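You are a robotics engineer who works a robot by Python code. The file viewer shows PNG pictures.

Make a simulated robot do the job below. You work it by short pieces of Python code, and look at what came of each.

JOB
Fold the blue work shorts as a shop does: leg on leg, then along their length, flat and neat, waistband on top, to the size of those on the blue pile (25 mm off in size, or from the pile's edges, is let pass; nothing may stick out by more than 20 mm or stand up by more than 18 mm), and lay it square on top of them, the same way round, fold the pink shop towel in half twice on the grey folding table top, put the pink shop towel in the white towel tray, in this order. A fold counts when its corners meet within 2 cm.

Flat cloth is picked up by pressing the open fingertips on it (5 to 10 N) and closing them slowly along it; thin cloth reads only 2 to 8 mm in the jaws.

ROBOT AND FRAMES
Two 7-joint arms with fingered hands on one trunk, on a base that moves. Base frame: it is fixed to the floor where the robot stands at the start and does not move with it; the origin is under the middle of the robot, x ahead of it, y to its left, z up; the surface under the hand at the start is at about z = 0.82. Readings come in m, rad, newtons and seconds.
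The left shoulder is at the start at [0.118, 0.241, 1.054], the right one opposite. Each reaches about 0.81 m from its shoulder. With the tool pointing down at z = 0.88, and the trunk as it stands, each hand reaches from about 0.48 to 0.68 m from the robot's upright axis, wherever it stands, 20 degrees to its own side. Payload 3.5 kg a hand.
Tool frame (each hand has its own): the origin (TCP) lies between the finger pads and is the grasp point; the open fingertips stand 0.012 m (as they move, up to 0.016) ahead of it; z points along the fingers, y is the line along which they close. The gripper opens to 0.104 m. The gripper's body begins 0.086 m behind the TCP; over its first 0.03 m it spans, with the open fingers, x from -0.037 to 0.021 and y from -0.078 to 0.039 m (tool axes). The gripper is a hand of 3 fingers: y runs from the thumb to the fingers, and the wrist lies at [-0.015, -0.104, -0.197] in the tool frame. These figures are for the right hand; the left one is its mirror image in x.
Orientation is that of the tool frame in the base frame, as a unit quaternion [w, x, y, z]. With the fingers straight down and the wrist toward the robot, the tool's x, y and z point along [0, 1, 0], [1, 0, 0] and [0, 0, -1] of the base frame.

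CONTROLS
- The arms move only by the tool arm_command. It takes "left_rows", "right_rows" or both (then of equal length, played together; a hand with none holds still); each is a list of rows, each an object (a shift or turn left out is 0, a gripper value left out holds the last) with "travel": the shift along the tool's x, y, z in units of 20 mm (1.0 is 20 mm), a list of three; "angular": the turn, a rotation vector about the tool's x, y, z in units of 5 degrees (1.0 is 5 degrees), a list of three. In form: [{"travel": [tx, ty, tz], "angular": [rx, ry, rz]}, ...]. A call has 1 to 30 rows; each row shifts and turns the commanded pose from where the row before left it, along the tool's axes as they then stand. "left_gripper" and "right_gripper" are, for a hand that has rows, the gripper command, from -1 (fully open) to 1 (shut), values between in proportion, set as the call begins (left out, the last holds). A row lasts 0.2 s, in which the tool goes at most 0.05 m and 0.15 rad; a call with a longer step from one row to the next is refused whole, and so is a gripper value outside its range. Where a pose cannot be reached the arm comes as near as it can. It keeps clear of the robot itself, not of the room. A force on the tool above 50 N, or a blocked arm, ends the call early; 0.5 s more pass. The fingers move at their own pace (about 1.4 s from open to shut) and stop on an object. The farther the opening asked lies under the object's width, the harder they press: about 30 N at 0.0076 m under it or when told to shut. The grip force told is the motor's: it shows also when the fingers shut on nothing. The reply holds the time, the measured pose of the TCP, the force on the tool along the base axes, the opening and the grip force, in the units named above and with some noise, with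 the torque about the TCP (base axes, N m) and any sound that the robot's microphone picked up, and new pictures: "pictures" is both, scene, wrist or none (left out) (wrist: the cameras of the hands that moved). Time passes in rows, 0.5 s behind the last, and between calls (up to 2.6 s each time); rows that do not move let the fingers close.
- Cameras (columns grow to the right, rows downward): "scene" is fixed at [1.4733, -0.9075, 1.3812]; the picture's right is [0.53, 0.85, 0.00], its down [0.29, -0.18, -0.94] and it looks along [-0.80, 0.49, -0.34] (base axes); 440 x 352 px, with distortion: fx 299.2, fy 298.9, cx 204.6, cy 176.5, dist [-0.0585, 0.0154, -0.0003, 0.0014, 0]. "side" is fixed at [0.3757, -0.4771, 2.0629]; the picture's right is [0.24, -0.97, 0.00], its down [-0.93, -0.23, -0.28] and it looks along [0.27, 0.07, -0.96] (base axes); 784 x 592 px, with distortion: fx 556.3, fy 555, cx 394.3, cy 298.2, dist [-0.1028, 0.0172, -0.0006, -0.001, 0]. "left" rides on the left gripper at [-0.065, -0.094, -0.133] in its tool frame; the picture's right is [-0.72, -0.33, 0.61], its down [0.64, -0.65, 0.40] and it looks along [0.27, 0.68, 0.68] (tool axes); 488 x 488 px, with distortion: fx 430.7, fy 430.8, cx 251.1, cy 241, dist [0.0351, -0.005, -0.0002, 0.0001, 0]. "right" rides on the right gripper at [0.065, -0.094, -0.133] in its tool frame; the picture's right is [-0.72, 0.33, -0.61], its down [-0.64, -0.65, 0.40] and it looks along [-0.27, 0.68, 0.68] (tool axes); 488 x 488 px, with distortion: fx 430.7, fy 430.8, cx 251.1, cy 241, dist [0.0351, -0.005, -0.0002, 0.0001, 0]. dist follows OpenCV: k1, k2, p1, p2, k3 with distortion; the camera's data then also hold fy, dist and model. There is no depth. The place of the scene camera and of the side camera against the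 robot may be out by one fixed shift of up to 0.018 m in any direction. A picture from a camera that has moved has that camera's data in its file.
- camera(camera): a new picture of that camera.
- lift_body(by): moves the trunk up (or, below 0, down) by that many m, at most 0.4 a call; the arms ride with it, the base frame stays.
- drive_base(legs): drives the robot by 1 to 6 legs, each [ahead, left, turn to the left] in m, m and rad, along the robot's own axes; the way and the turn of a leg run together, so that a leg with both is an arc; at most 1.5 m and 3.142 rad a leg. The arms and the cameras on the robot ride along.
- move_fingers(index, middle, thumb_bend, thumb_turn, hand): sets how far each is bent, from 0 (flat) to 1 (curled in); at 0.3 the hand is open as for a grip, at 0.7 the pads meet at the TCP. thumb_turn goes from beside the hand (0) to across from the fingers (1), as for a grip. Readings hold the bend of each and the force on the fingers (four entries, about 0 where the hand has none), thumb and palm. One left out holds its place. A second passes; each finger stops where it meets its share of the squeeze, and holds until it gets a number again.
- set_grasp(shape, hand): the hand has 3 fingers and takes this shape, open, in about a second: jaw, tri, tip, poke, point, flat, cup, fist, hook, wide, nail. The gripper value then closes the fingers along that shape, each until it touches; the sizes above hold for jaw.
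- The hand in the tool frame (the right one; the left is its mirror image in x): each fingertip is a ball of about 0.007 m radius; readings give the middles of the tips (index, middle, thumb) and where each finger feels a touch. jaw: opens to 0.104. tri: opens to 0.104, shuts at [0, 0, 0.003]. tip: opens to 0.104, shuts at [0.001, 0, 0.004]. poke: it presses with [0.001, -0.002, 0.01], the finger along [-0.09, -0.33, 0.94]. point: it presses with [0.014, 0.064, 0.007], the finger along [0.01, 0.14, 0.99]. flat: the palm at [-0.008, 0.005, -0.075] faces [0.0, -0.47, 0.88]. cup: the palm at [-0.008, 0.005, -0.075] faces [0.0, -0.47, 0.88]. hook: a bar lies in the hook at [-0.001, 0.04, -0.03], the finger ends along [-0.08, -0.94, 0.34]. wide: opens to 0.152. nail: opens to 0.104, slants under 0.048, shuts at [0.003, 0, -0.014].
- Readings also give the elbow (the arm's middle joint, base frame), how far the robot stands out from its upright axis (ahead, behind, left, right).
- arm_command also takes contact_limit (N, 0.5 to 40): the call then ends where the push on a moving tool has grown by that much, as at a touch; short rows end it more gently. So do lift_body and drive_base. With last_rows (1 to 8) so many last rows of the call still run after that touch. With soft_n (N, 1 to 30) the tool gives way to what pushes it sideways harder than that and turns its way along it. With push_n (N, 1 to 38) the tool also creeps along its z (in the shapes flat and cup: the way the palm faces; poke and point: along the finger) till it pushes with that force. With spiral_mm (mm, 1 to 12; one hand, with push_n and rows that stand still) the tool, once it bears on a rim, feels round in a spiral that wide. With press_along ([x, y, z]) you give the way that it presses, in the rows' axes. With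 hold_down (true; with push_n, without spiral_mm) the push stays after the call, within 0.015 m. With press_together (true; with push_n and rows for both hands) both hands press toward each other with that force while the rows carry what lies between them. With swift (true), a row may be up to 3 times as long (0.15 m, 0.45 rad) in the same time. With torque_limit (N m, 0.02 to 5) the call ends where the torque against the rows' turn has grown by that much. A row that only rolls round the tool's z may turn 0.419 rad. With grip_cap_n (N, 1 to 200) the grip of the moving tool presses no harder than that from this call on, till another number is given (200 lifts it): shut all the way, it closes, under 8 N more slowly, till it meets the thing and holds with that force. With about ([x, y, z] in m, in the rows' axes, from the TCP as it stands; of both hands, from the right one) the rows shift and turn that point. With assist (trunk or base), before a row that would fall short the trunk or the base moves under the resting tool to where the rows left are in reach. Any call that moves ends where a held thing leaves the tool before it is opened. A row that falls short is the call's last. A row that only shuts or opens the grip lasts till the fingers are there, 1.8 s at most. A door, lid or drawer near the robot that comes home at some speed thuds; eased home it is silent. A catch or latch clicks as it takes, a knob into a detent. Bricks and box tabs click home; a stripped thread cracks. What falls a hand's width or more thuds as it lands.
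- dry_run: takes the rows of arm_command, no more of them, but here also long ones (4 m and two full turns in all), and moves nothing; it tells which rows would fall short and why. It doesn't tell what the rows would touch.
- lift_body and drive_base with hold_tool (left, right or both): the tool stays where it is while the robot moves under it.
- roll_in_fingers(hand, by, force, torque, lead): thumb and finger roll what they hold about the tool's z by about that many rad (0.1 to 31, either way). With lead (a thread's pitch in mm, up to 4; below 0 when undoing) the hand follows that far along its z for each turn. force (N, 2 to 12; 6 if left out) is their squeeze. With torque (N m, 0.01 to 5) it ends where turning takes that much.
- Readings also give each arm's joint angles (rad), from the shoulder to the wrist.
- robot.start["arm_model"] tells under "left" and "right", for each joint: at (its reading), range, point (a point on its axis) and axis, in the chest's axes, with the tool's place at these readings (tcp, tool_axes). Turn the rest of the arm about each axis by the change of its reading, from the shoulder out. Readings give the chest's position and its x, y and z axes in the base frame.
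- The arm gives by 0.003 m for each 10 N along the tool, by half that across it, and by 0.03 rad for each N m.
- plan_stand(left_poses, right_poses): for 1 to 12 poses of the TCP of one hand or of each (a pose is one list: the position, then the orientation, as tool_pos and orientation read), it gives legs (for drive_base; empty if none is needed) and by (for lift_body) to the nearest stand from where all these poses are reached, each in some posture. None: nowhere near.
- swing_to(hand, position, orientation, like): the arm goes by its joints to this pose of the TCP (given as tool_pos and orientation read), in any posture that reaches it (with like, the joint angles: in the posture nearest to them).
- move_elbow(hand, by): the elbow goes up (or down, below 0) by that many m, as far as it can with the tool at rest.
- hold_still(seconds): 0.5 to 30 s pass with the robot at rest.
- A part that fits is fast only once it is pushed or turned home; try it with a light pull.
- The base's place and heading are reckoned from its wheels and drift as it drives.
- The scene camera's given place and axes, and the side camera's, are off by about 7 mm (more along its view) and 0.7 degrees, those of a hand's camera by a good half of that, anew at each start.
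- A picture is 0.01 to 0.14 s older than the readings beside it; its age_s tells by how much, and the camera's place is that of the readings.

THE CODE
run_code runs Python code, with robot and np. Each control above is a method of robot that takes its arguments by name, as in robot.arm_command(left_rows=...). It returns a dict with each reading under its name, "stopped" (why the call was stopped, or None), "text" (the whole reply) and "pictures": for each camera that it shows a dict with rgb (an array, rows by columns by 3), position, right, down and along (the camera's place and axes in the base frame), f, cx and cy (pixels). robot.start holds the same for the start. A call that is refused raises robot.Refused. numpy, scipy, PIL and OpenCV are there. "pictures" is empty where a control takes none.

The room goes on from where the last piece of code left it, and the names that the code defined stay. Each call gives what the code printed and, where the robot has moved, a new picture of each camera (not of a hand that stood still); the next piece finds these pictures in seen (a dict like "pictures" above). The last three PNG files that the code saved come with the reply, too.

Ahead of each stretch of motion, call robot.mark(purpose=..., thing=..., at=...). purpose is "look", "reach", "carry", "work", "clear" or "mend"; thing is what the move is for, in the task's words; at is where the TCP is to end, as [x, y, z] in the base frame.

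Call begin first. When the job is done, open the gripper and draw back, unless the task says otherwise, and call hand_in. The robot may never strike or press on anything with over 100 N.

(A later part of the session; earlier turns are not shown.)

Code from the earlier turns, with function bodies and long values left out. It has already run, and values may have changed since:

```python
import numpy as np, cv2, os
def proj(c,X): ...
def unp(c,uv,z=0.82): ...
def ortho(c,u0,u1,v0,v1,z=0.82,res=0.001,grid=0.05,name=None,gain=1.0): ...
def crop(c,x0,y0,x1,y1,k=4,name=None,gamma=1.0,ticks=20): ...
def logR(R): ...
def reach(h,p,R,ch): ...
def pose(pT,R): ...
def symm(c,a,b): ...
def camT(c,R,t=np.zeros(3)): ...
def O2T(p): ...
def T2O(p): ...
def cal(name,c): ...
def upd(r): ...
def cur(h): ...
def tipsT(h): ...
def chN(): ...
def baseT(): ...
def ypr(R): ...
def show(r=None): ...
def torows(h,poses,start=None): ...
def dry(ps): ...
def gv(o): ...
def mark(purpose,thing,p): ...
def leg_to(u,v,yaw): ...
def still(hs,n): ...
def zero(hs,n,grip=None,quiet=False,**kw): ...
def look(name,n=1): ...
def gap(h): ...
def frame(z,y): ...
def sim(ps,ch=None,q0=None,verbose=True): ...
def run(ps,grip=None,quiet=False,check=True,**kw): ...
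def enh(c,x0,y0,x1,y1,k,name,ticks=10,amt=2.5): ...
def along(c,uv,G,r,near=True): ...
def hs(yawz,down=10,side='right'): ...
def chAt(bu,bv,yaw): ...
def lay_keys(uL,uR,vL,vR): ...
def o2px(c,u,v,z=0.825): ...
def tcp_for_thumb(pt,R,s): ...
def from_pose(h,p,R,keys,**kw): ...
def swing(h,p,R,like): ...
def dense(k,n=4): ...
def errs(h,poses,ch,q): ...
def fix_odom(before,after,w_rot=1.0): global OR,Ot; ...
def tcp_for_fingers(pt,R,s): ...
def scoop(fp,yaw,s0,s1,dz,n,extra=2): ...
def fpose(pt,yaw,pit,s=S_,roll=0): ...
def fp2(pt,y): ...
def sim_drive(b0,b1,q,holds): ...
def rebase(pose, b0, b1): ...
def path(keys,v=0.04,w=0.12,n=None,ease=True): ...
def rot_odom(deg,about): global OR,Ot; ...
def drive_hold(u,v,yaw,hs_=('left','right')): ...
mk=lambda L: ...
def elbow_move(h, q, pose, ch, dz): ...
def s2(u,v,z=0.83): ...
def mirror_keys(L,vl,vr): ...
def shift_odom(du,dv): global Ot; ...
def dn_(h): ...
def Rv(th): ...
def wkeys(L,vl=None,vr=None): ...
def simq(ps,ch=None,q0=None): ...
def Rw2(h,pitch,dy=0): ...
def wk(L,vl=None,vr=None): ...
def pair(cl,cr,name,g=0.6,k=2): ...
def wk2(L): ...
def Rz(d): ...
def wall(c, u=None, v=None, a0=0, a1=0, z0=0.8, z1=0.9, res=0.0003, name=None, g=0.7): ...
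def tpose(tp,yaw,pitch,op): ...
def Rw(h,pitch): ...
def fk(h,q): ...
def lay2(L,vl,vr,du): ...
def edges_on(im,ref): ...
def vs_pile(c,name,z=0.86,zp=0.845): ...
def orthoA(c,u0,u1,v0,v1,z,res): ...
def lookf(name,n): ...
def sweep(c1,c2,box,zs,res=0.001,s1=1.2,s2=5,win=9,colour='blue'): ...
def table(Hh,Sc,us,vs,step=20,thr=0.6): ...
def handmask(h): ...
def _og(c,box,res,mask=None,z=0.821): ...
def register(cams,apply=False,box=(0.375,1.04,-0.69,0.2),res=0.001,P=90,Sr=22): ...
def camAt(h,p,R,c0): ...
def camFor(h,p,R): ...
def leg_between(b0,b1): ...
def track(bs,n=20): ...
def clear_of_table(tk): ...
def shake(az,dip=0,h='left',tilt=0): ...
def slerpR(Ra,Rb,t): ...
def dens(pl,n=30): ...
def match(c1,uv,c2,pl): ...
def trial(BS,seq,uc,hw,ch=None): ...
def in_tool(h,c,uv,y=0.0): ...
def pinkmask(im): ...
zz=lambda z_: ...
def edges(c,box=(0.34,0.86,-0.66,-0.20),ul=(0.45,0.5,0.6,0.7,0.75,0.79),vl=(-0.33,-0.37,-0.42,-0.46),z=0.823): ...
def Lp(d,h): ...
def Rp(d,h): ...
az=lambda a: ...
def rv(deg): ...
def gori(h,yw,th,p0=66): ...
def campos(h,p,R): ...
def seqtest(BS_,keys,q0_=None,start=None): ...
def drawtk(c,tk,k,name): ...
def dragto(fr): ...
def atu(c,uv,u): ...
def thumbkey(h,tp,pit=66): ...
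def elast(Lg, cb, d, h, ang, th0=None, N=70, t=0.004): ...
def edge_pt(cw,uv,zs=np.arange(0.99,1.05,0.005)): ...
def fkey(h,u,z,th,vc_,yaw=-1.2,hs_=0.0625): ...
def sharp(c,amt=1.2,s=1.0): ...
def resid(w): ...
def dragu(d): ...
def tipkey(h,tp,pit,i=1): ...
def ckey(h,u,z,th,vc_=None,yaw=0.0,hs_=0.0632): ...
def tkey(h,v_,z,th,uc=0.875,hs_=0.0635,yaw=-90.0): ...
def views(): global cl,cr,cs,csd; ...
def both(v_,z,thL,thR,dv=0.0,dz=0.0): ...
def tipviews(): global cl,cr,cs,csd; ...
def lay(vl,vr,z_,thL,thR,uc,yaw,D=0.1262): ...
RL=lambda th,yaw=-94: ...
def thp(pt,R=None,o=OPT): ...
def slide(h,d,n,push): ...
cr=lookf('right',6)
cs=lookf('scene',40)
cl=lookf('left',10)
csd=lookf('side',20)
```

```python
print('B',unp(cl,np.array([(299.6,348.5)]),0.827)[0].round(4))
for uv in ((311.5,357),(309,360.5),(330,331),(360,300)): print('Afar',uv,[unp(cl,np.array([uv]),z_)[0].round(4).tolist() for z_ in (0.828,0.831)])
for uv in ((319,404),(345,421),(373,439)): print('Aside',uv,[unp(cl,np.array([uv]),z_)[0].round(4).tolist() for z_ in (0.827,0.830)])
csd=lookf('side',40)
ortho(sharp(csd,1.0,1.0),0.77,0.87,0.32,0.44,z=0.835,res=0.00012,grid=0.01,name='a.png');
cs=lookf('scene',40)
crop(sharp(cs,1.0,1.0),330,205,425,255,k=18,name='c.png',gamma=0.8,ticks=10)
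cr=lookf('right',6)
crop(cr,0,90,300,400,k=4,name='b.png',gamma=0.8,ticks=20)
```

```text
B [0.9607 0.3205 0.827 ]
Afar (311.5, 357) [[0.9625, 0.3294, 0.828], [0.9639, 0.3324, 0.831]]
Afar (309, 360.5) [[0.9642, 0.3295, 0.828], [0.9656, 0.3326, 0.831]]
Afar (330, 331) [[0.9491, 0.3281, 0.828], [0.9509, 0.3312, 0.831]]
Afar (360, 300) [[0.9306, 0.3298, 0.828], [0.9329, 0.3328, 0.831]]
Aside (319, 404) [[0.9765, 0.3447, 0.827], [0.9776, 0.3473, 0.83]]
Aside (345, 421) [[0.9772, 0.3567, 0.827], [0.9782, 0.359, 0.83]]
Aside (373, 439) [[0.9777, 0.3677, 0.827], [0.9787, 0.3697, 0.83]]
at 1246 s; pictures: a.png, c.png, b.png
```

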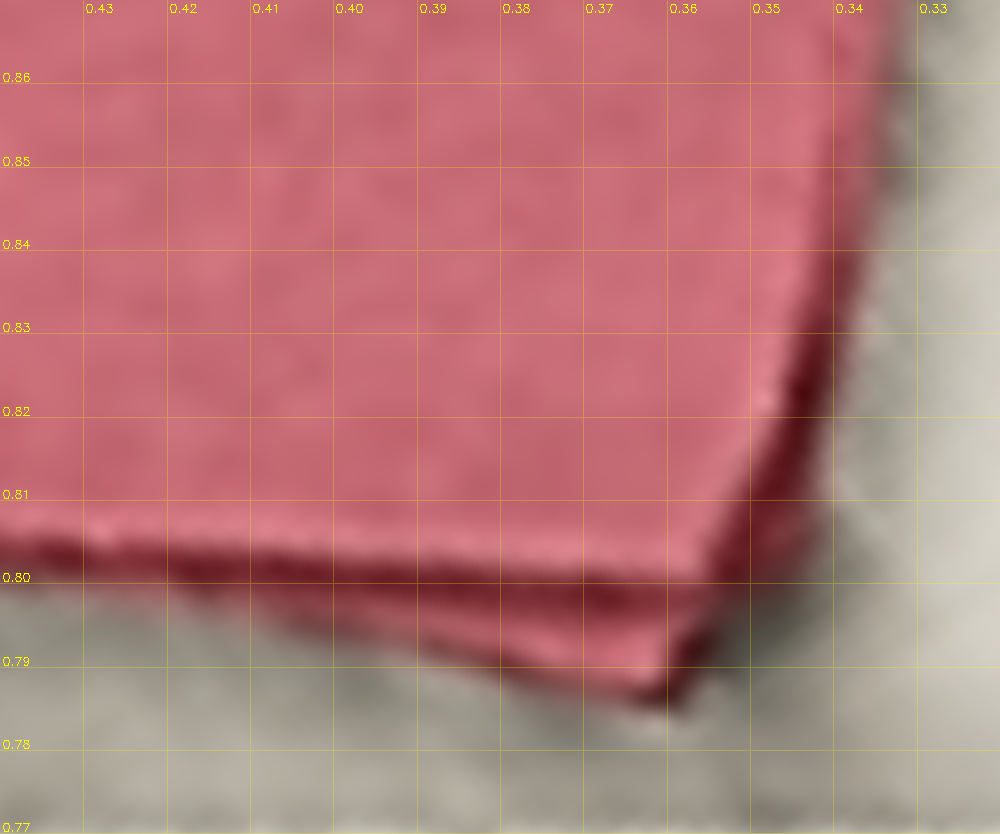

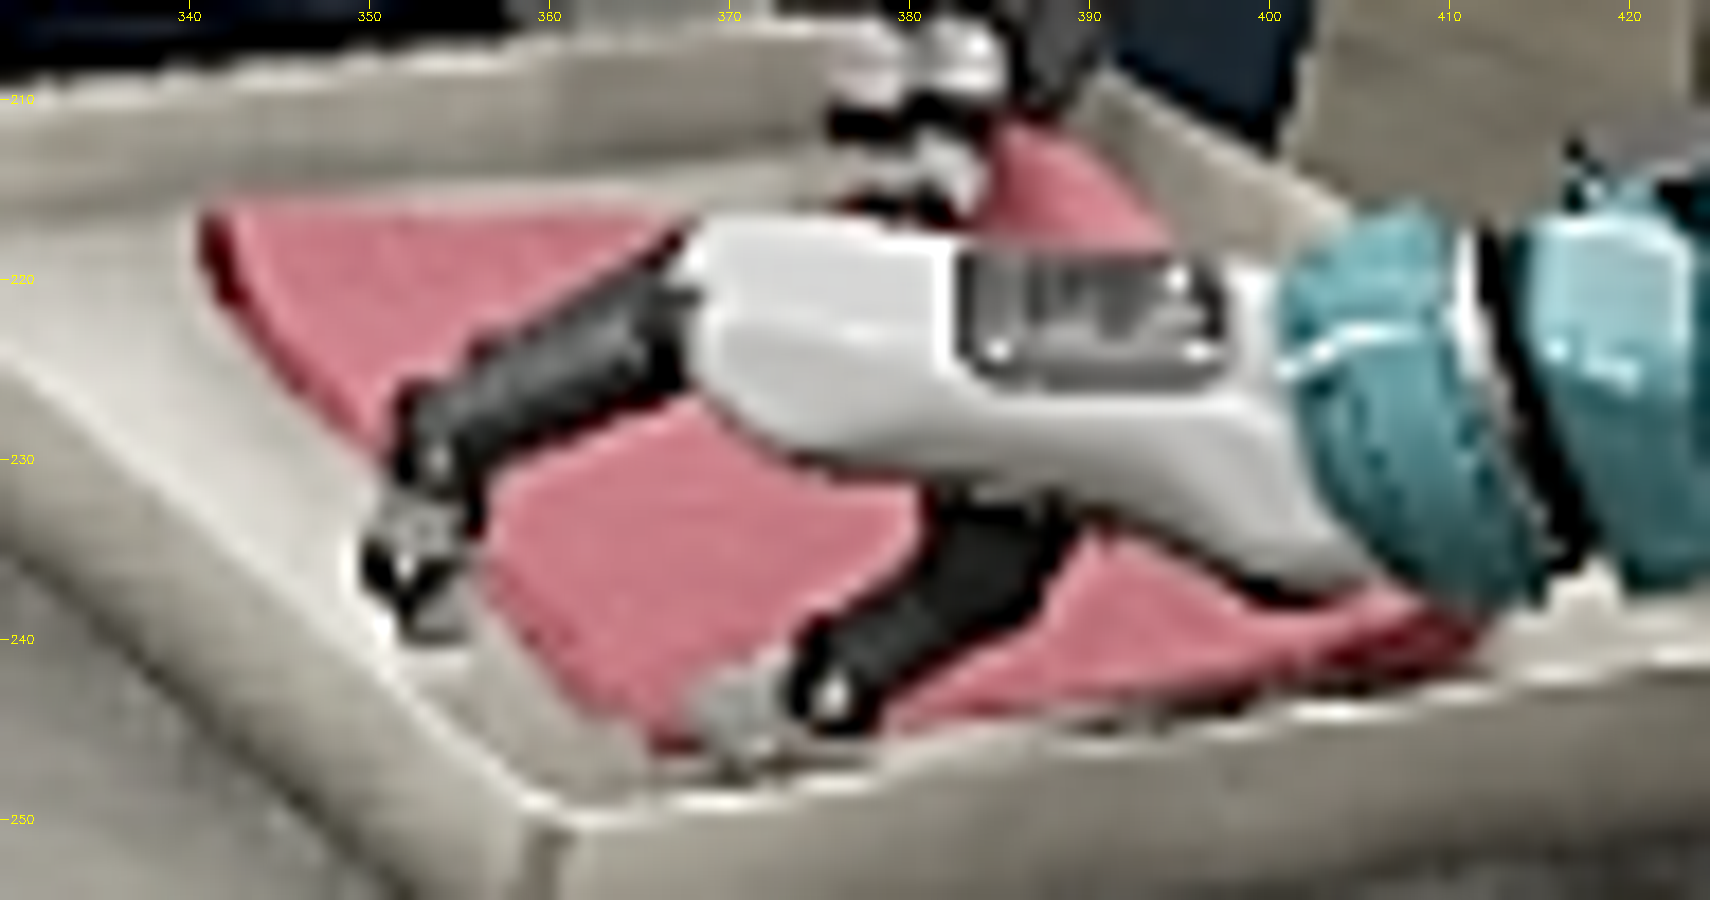

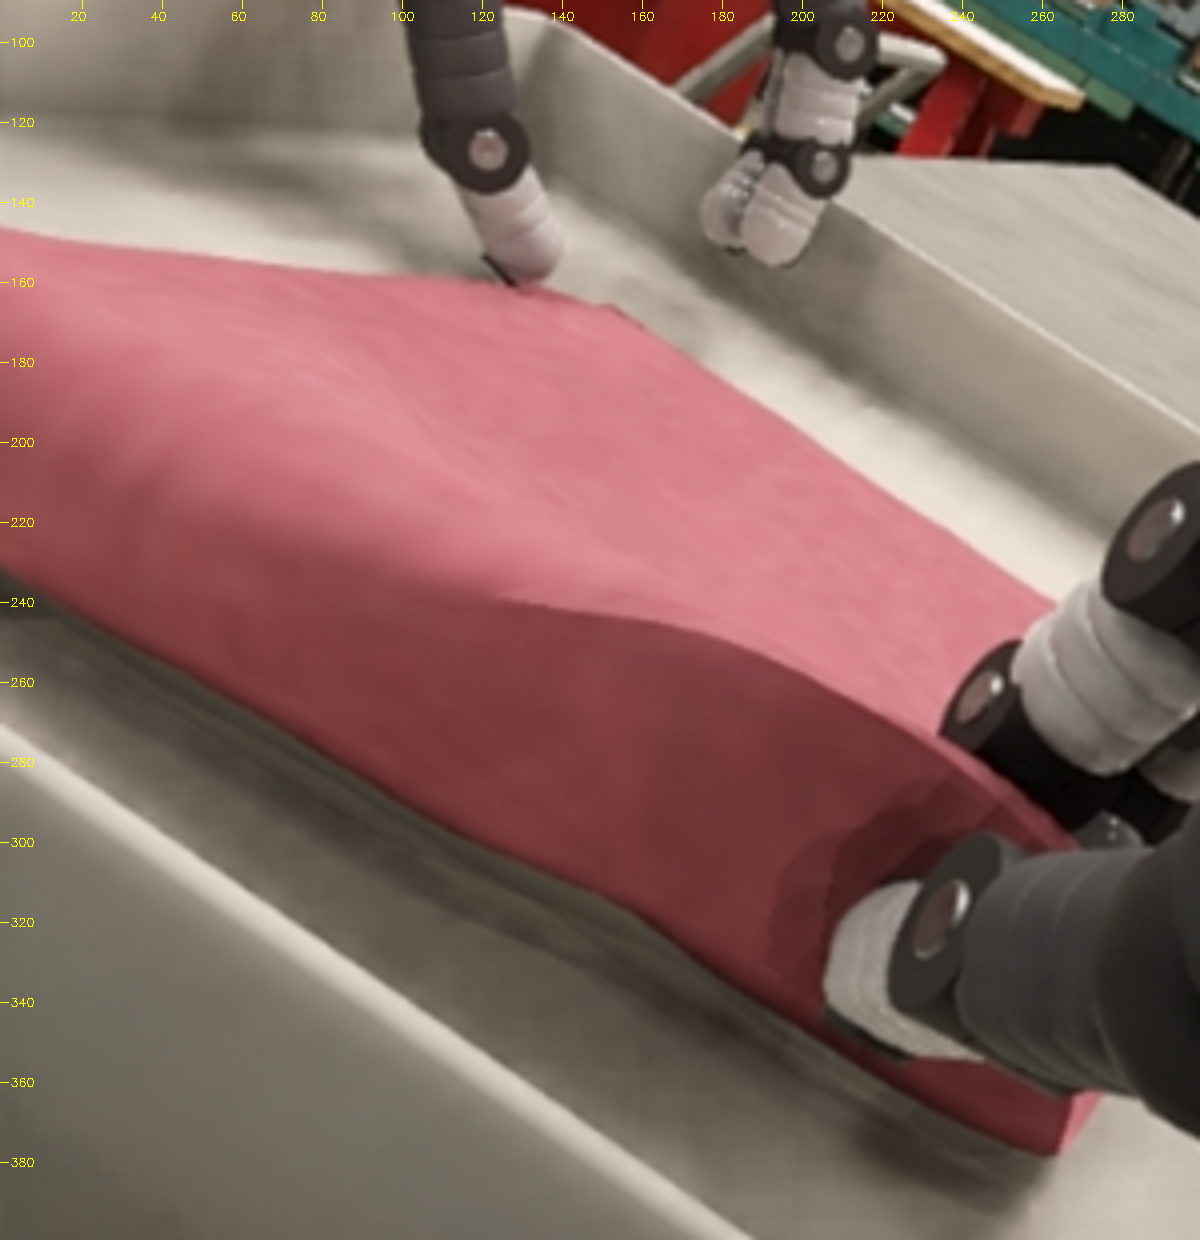

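```python
slide('left',[-0.0062,0.0,0],3,3)
print(tipsT('left').round(4))
cl=lookf('left',10); csd=lookf('side',20)
crop(sharp(cl,0.8,1.5),250,260,420,440,k=7,name='a.png',gamma=1.3,ticks=10)
ortho(sharp(csd,1.0,1.0),0.76,1.04,0.26,0.56,z=0.832,res=0.0003,grid=0.02,name='b.png');
```

```text
left [0.9556 0.3128 0.8477] [-120.3   21.5  -17.6] F [ 1.  -0.1  3.7] open 0.0395 grip 0.1 ff [0.0, 0.0, 0.0, 0.0, 0.1, 0.0] elb [1.28 0.63 1.  ]
right [0.8252 0.5026 0.8546] [-81.1  28.2  16.2] F [0.1 0.4 0.1] open 0.0 grip 30.1 ff [0.0, 0.0, 0.0, 0.0, 0.0, 0.0] elb [0.46 0.68 0.9 ]
t 1246.6 base [  0.871   0.995 -89.741] chest [0.8687 0.8929 1.0569]
[[0.9364 0.2938 0.8559]
 [0.9503 0.2839 0.851 ]
 [0.9688 0.3348 0.8344]]
at 1247 s; pictures: scene, left, side, a.png, b.png
```

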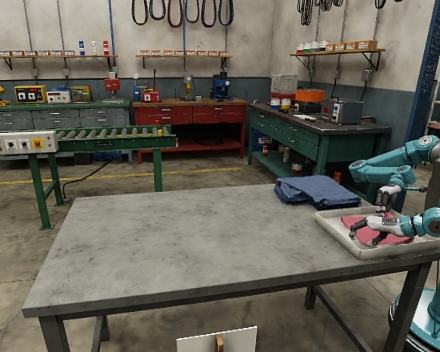

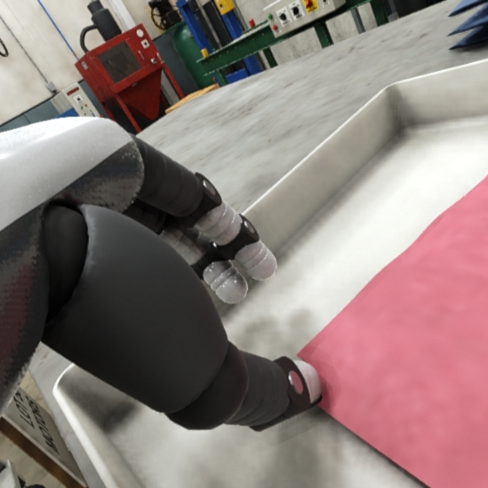

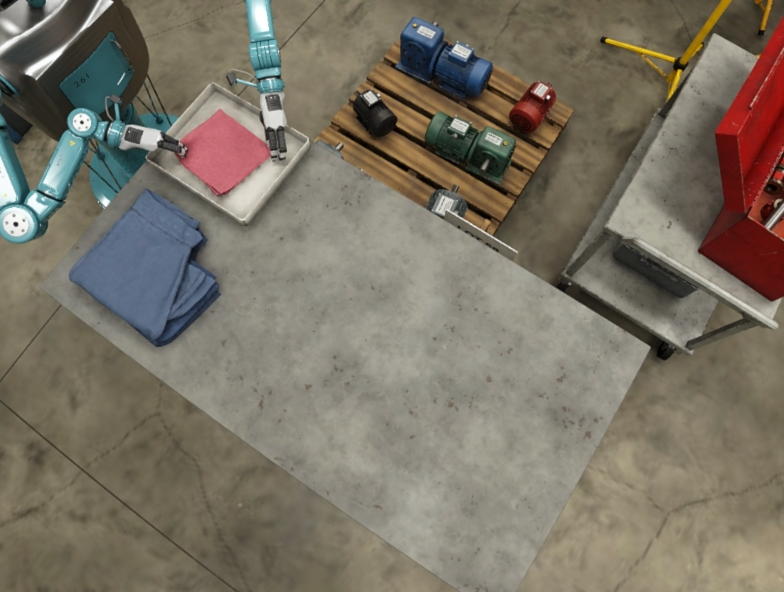

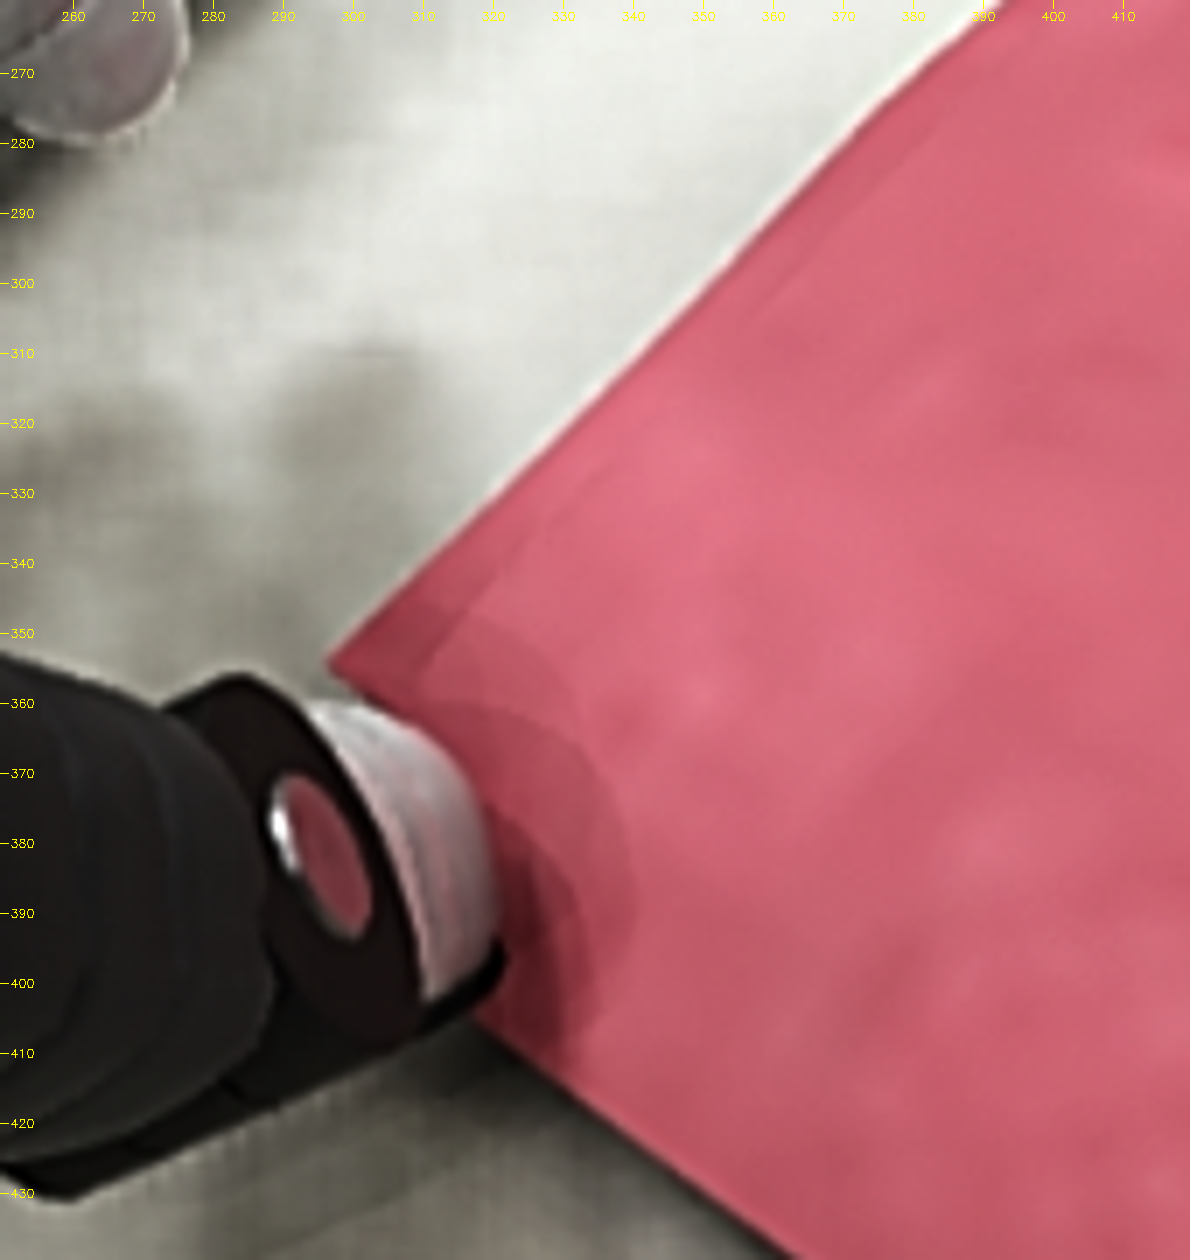

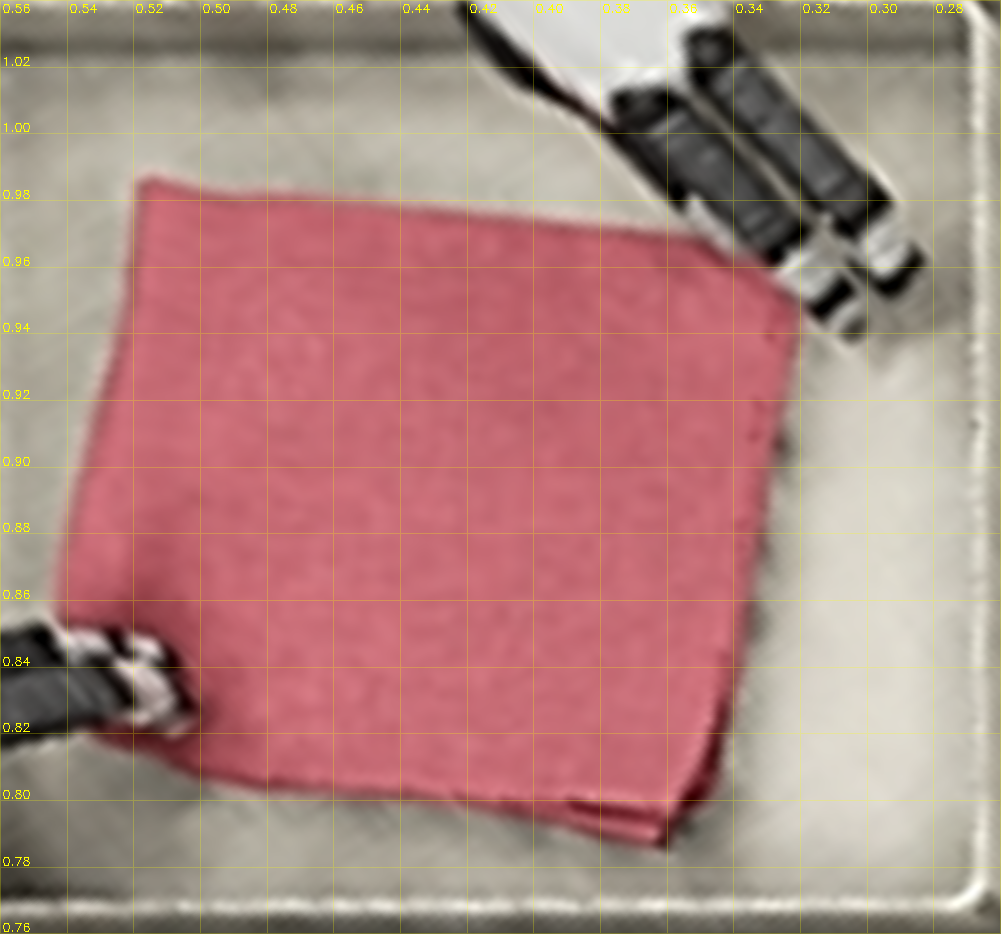

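```python
show()
views()
ortho(sharp(lookf('side',40),1.2,1.0),0.74,1.06,0.23,0.60,z=0.83,res=0.0004,grid=0.02,name='b.png')
```

```text
left [0.9556 0.3128 0.8477] [-120.3   21.5  -17.6] F [ 1.  -0.1  3.7] open 0.0395 grip 0.1 ff [0.0, 0.0, 0.0, 0.0, 0.1, 0.0] elb [1.28 0.63 1.  ]
right [0.8252 0.5026 0.8546] [-81.1  28.2  16.2] F [0.1 0.4 0.1] open 0.0 grip 30.1 ff [0.0, 0.0, 0.0, 0.0, 0.0, 0.0] elb [0.46 0.68 0.9 ]
t 1246.6 base [  0.871   0.995 -89.741] chest [0.8687 0.8929 1.0569]
at 1247 s; pictures: a.png, b.png
```

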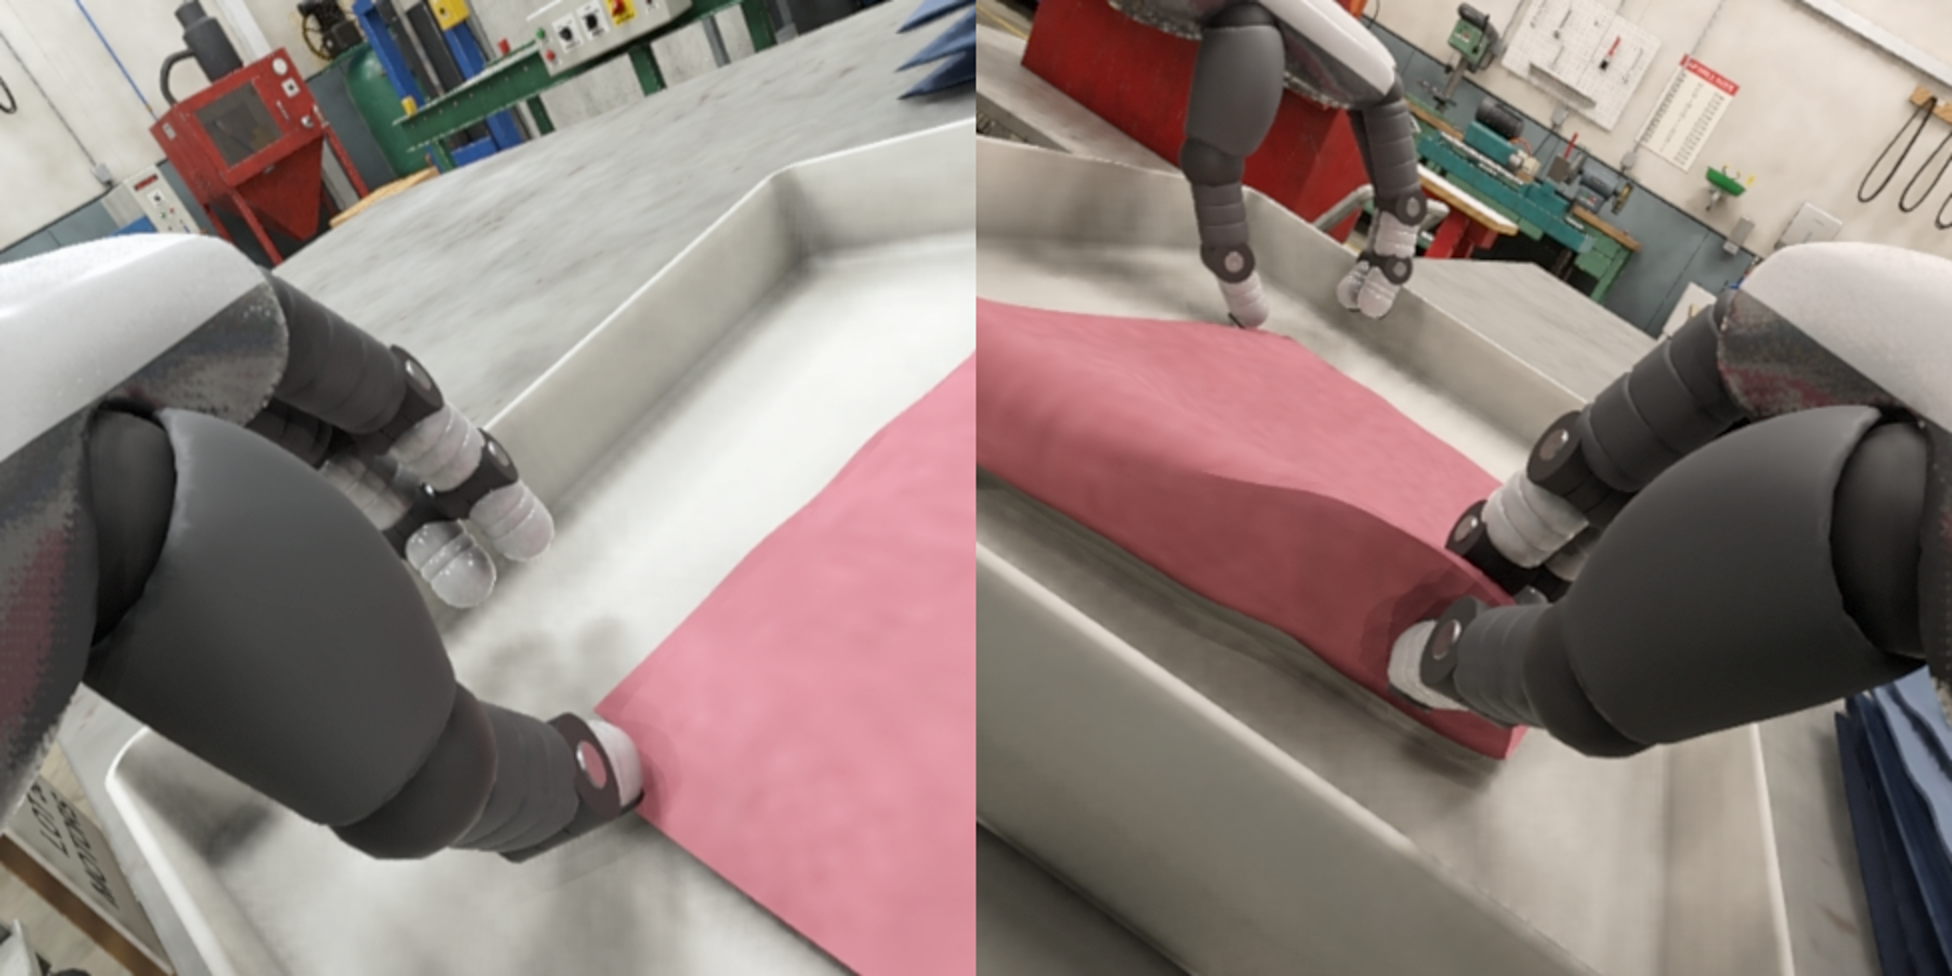

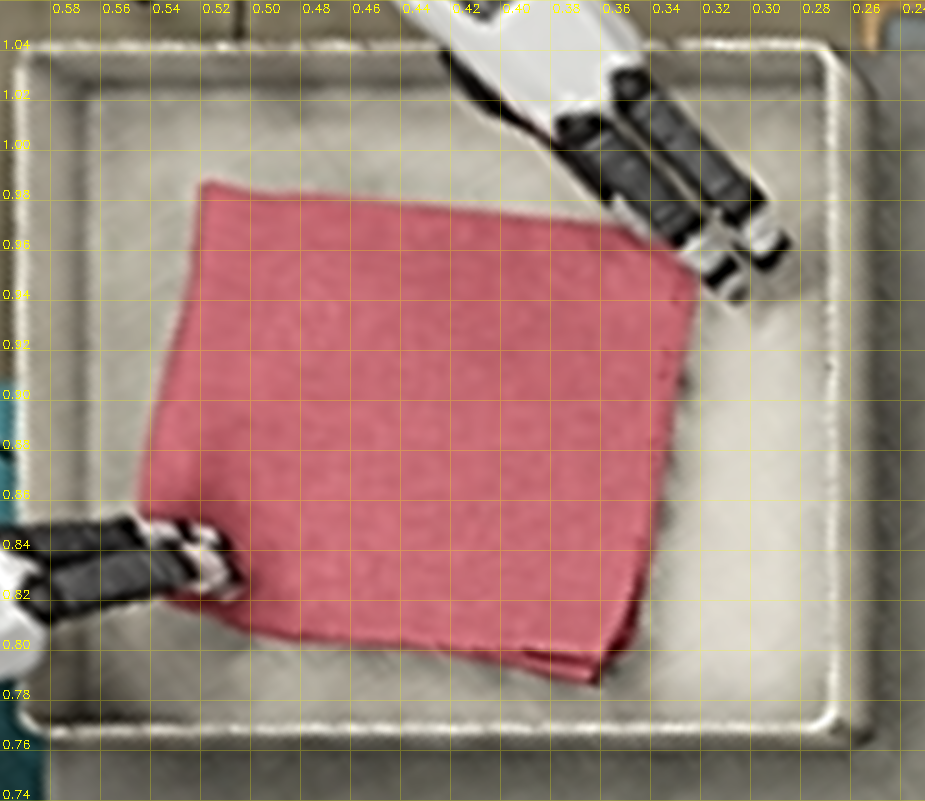

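```python
cs=lookf('scene',40)
pp=proj(cs,np.array([[0.77,0.26,0.83],[1.03,0.26,0.83],[1.03,0.57,0.83],[0.77,0.57,0.83],[0.825,0.5,0.95]]))
print(pp)
x0_,y0_=pp.min(0)-5; x1_,y1_=pp.max(0)+15
crop(sharp(cs,1.0,1.0),int(x0_),int(y0_),int(min(x1_,439)),int(y1_),k=12,name='a.png')
print(tipsT('right')); print(cur('right'))
for th in (36,40,42,44,48):
    R_=tkey('right',0.5,0.85,th,yaw=-94)[1]
    print(th,R_[:,2].round(3),R_[:,1].round(3))
```

```text
[[316.0572 218.5231]
 [360.0465 257.2887]
 [439.6487 245.6295]
 [383.5264 211.3837]
 [385.2363 190.9622]]
[[0.8339 0.4981 0.8552]
 [0.8215 0.4949 0.853 ]
 [0.8291 0.5093 0.8483]]
(array([0.8252, 0.5026, 0.8546]), array([[ 0.9281,  0.1363,  0.3465],
       [ 0.2789, -0.871 , -0.4044],
       [ 0.2467,  0.472 , -0.8464]]))
36 [ 0.346 -0.397 -0.85 ] [ 0.138 -0.875  0.464]
40 [ 0.351 -0.337 -0.874] [ 0.136 -0.905  0.403]
42 [ 0.353 -0.306 -0.884] [ 0.135 -0.919  0.371]
44 [ 0.355 -0.275 -0.894] [ 0.134 -0.931  0.34 ]
48 [ 0.359 -0.212 -0.909] [ 0.132 -0.952  0.275]
at 1247 s; pictures: a.png
```

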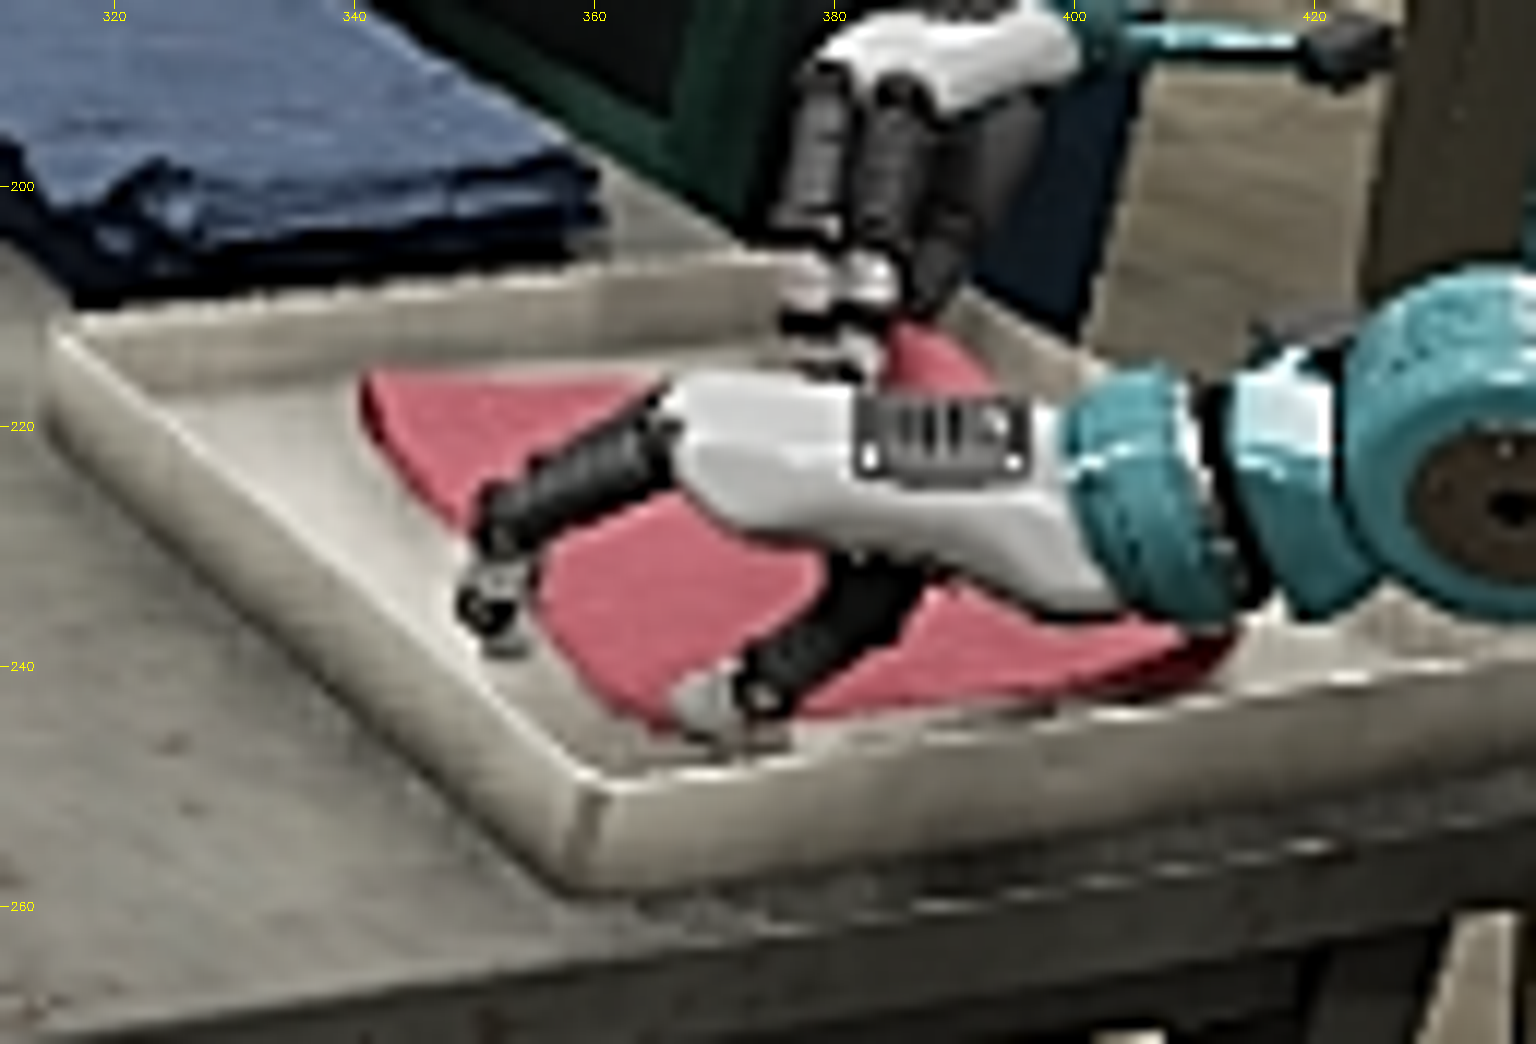

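```python
R42=tkey('right',0.5,0.85,42,yaw=-94)[1]
p0_,R0_=cur('right')
keys_=[(np.array([0.8245,0.5030,0.8555]),slerpR(R0_,R42,0.25)),
       (np.array([0.8235,0.5035,0.8570]),slerpR(R0_,R42,0.55)),
       (np.array([0.8215,0.5040,0.8582]),slerpR(R0_,R42,0.85)),
       (np.array([0.8180,0.5045,0.8588]),R42),
       (np.array([0.8135,0.5050,0.8590]),R42),
       (np.array([0.8090,0.5055,0.8595]),R42),
       (np.array([0.8045,0.5055,0.8605]),R42),
       (np.array([0.8010,0.5055,0.8625]),R42)]
mark('clear','pink shop towel',keys_[-1][0])
r=run({'right':keys_},grip={'right':gv(0.055)},contact_limit=5)
print(tipsT('right'))
views()
ortho(sharp(lookf('side',30),1.2,1.0),0.74,1.06,0.23,0.60,z=0.83,res=0.0004,grid=0.02,name='b.png')
```

```text
left [0.9552 0.3131 0.8472] [-120.3   21.5  -17.6] F [0.7 0.4 2.5] open 0.0404 grip 0.0 ff [0.0, 0.0, 0.0, 0.0, 0.1, 0.0] elb [1.28 0.63 1.  ]
right [0.7999 0.5038 0.8633] [-81.6  21.5  17.8] F [-0.   0.3 -0.2] open 0.0553 grip 0.0 ff [0.1, 0.1, 0.0, 0.0, 0.0, 0.1] elb [0.44 0.68 0.92]
t 1248.8 base [  0.871   0.995 -89.741] chest [0.8692 0.8931 1.0597]
[[0.8119 0.4722 0.8744]
 [0.796  0.4677 0.8695]
 [0.7961 0.5369 0.8473]]
at 1249 s; pictures: scene, right, side, a.png, b.png
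```

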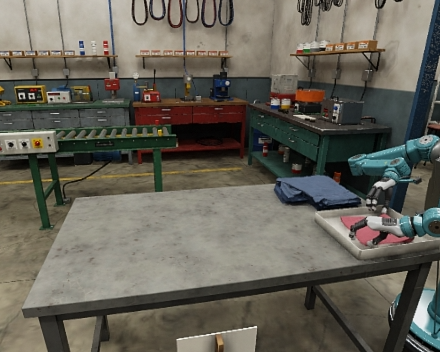

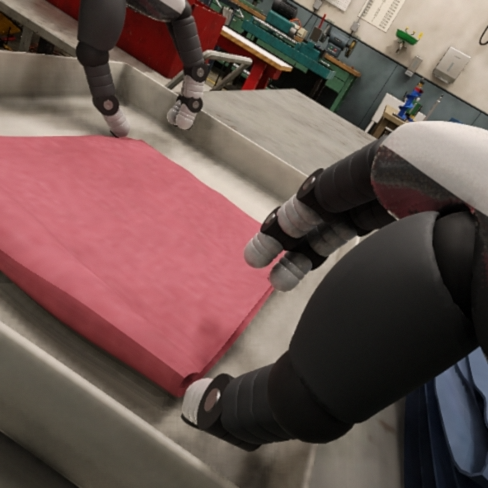

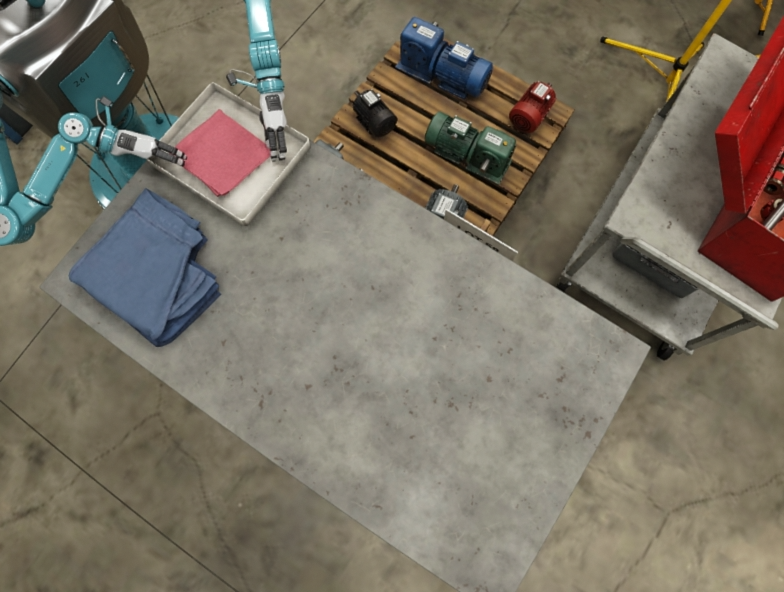

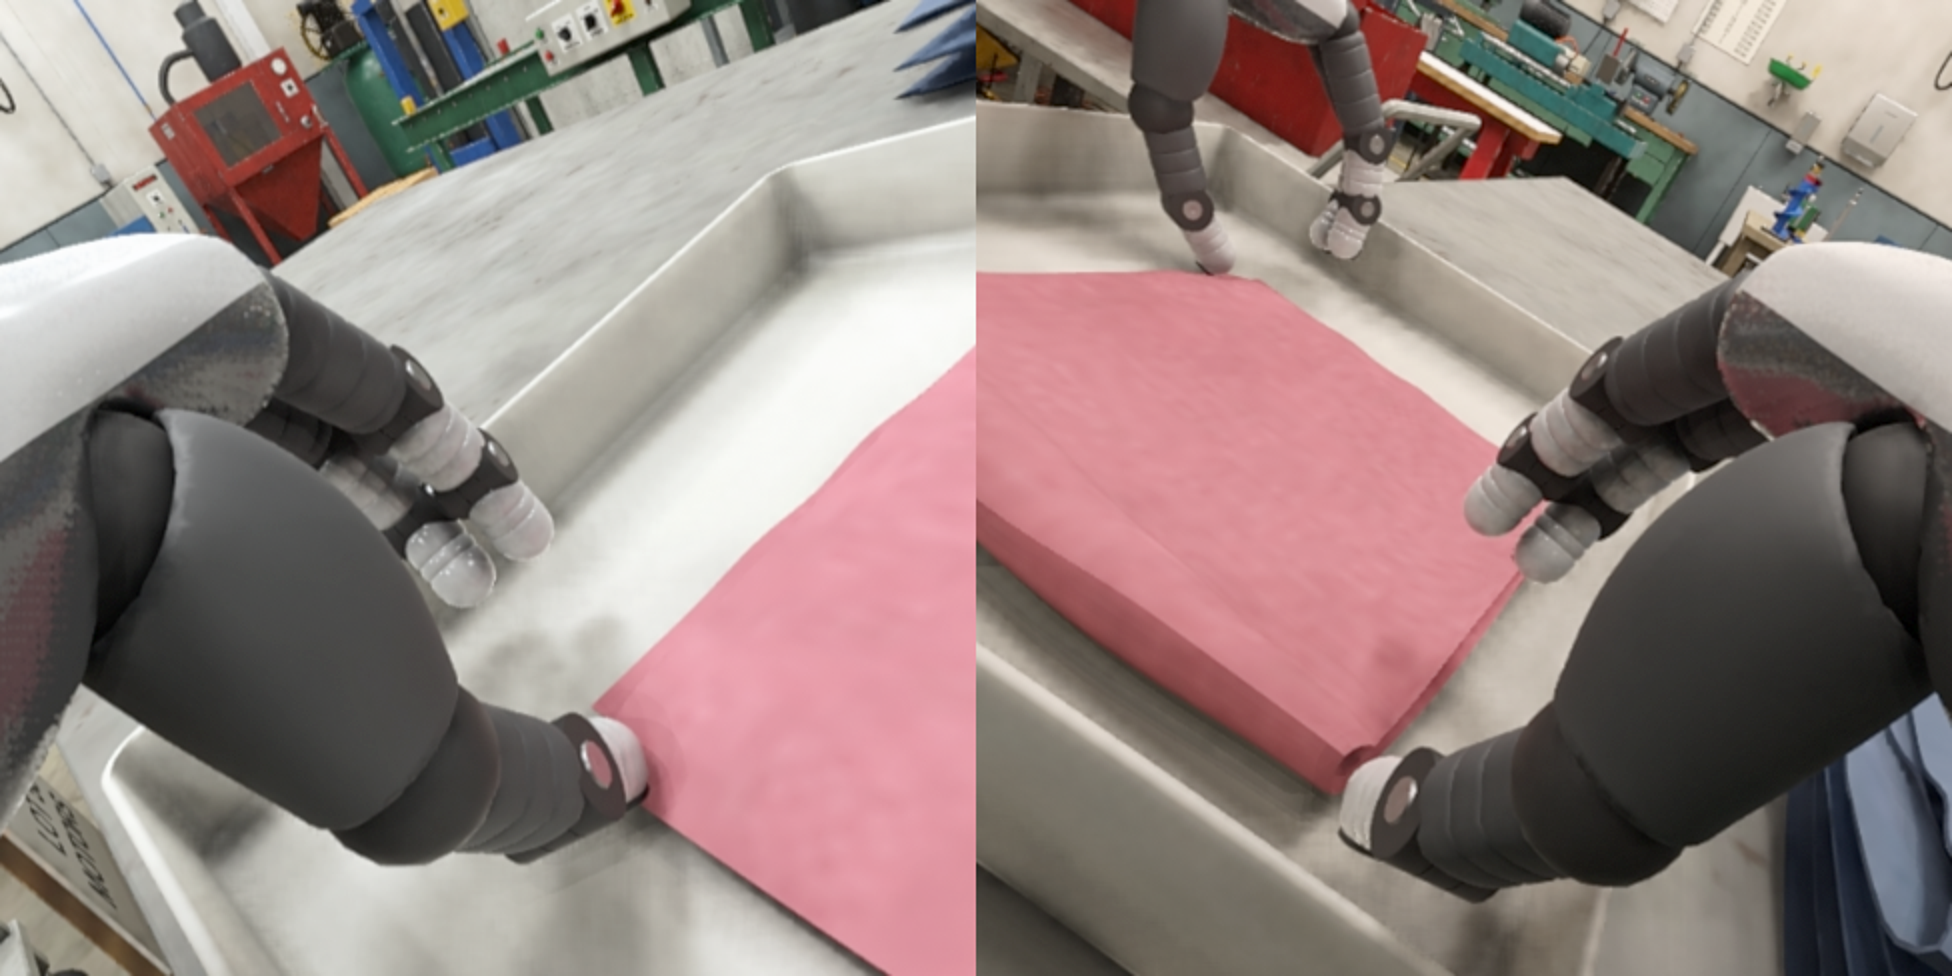

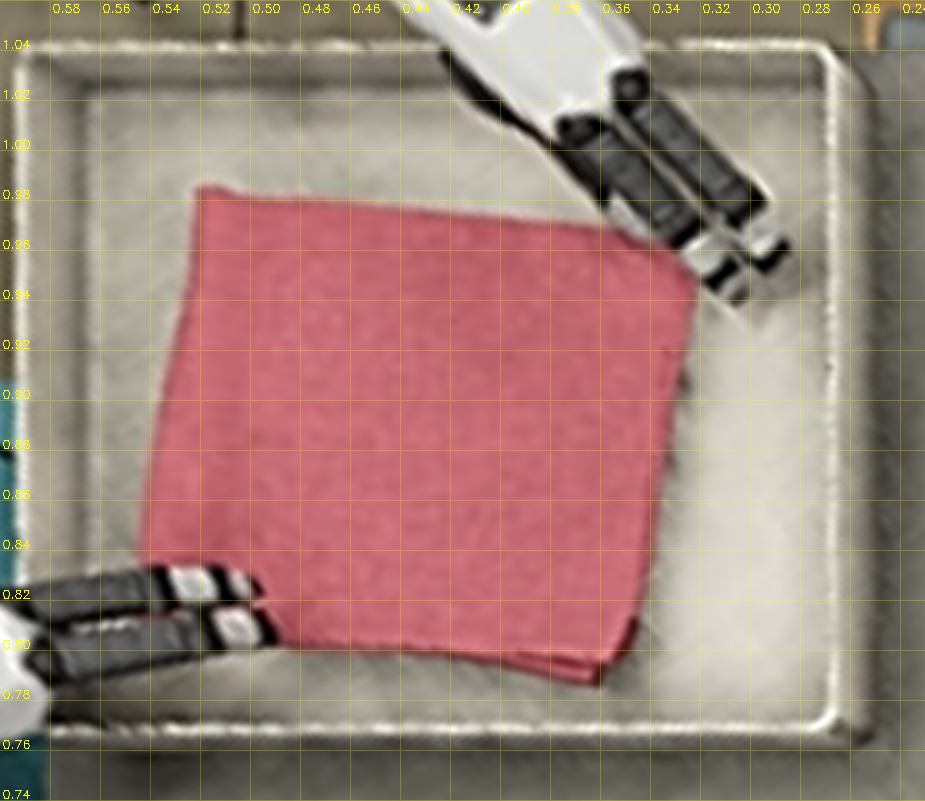

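```python
pl_,Rl_=cur('left'); pr_,Rr_=cur('right')
dl_=[(0,0,0.004),(0,0,0.012),(0.001,0.001,0.024),(0.005,0.003,0.038),(0.011,0.006,0.051),(0.017,0.009,0.060),(0.020,0.010,0.064)]
dr_=[(-0.001,0,0.004),(-0.002,0,0.013),(-0.003,0.001,0.027),(-0.004,0.004,0.043),(-0.006,0.010,0.058),(-0.008,0.016,0.069),(-0.009,0.019,0.074)]
mark('clear','pink shop towel',pl_+np.array(dl_[-1]))
r=run({'left':[(pl_+np.array(d),Rl_) for d in dl_],'right':[(pr_+np.array(d),Rr_) for d in dr_]})
views()
csd=lookf('side',40)
ortho(sharp(csd,1.2,1.0),0.74,1.06,0.23,0.60,z=0.83,res=0.0004,grid=0.02,name='b.png')
cl=lookf('left',12)
ortho(cl,0.925,0.995,0.295,0.365,z=0.83,res=0.00008,grid=0.01,name='c.png')
```

```text
Traceback (most recent call last):
  File "code371", line 5, in <module>
    r=run({'left':[(pl_+np.array(d),Rl_) for d in dl_],'right':[(pr_+np.array(d),Rr_) for d in dr_]})
  File "code28", line 7, in run
    raise RuntimeError('dry run: '+d['text'])
RuntimeError: dry run: right hand would fall short: row 2, 3, 4, 5, 6, 7 (row 2: joint 4 at its end (1 is at the shoulder); short by 0.009 m and 0.0 rad; the last pose is in reach with the trunk moved by 0.1 m; with assist the robot looks for a place from which the rows are in reach)
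left fingertips at the last pose, as now bent (base frame): [[0.979, -0.125, 0.918], [0.987, -0.14, 0.913], [1.024, -0.102, 0.896]]
right fingertips at the last pose, as now bent (base frame): [[0.92, 0.11, 0.947], [0.904, 0.113, 0.942], [0.934, 0.175, 0.92]]
at 1249 s; pictures: scene, side
```

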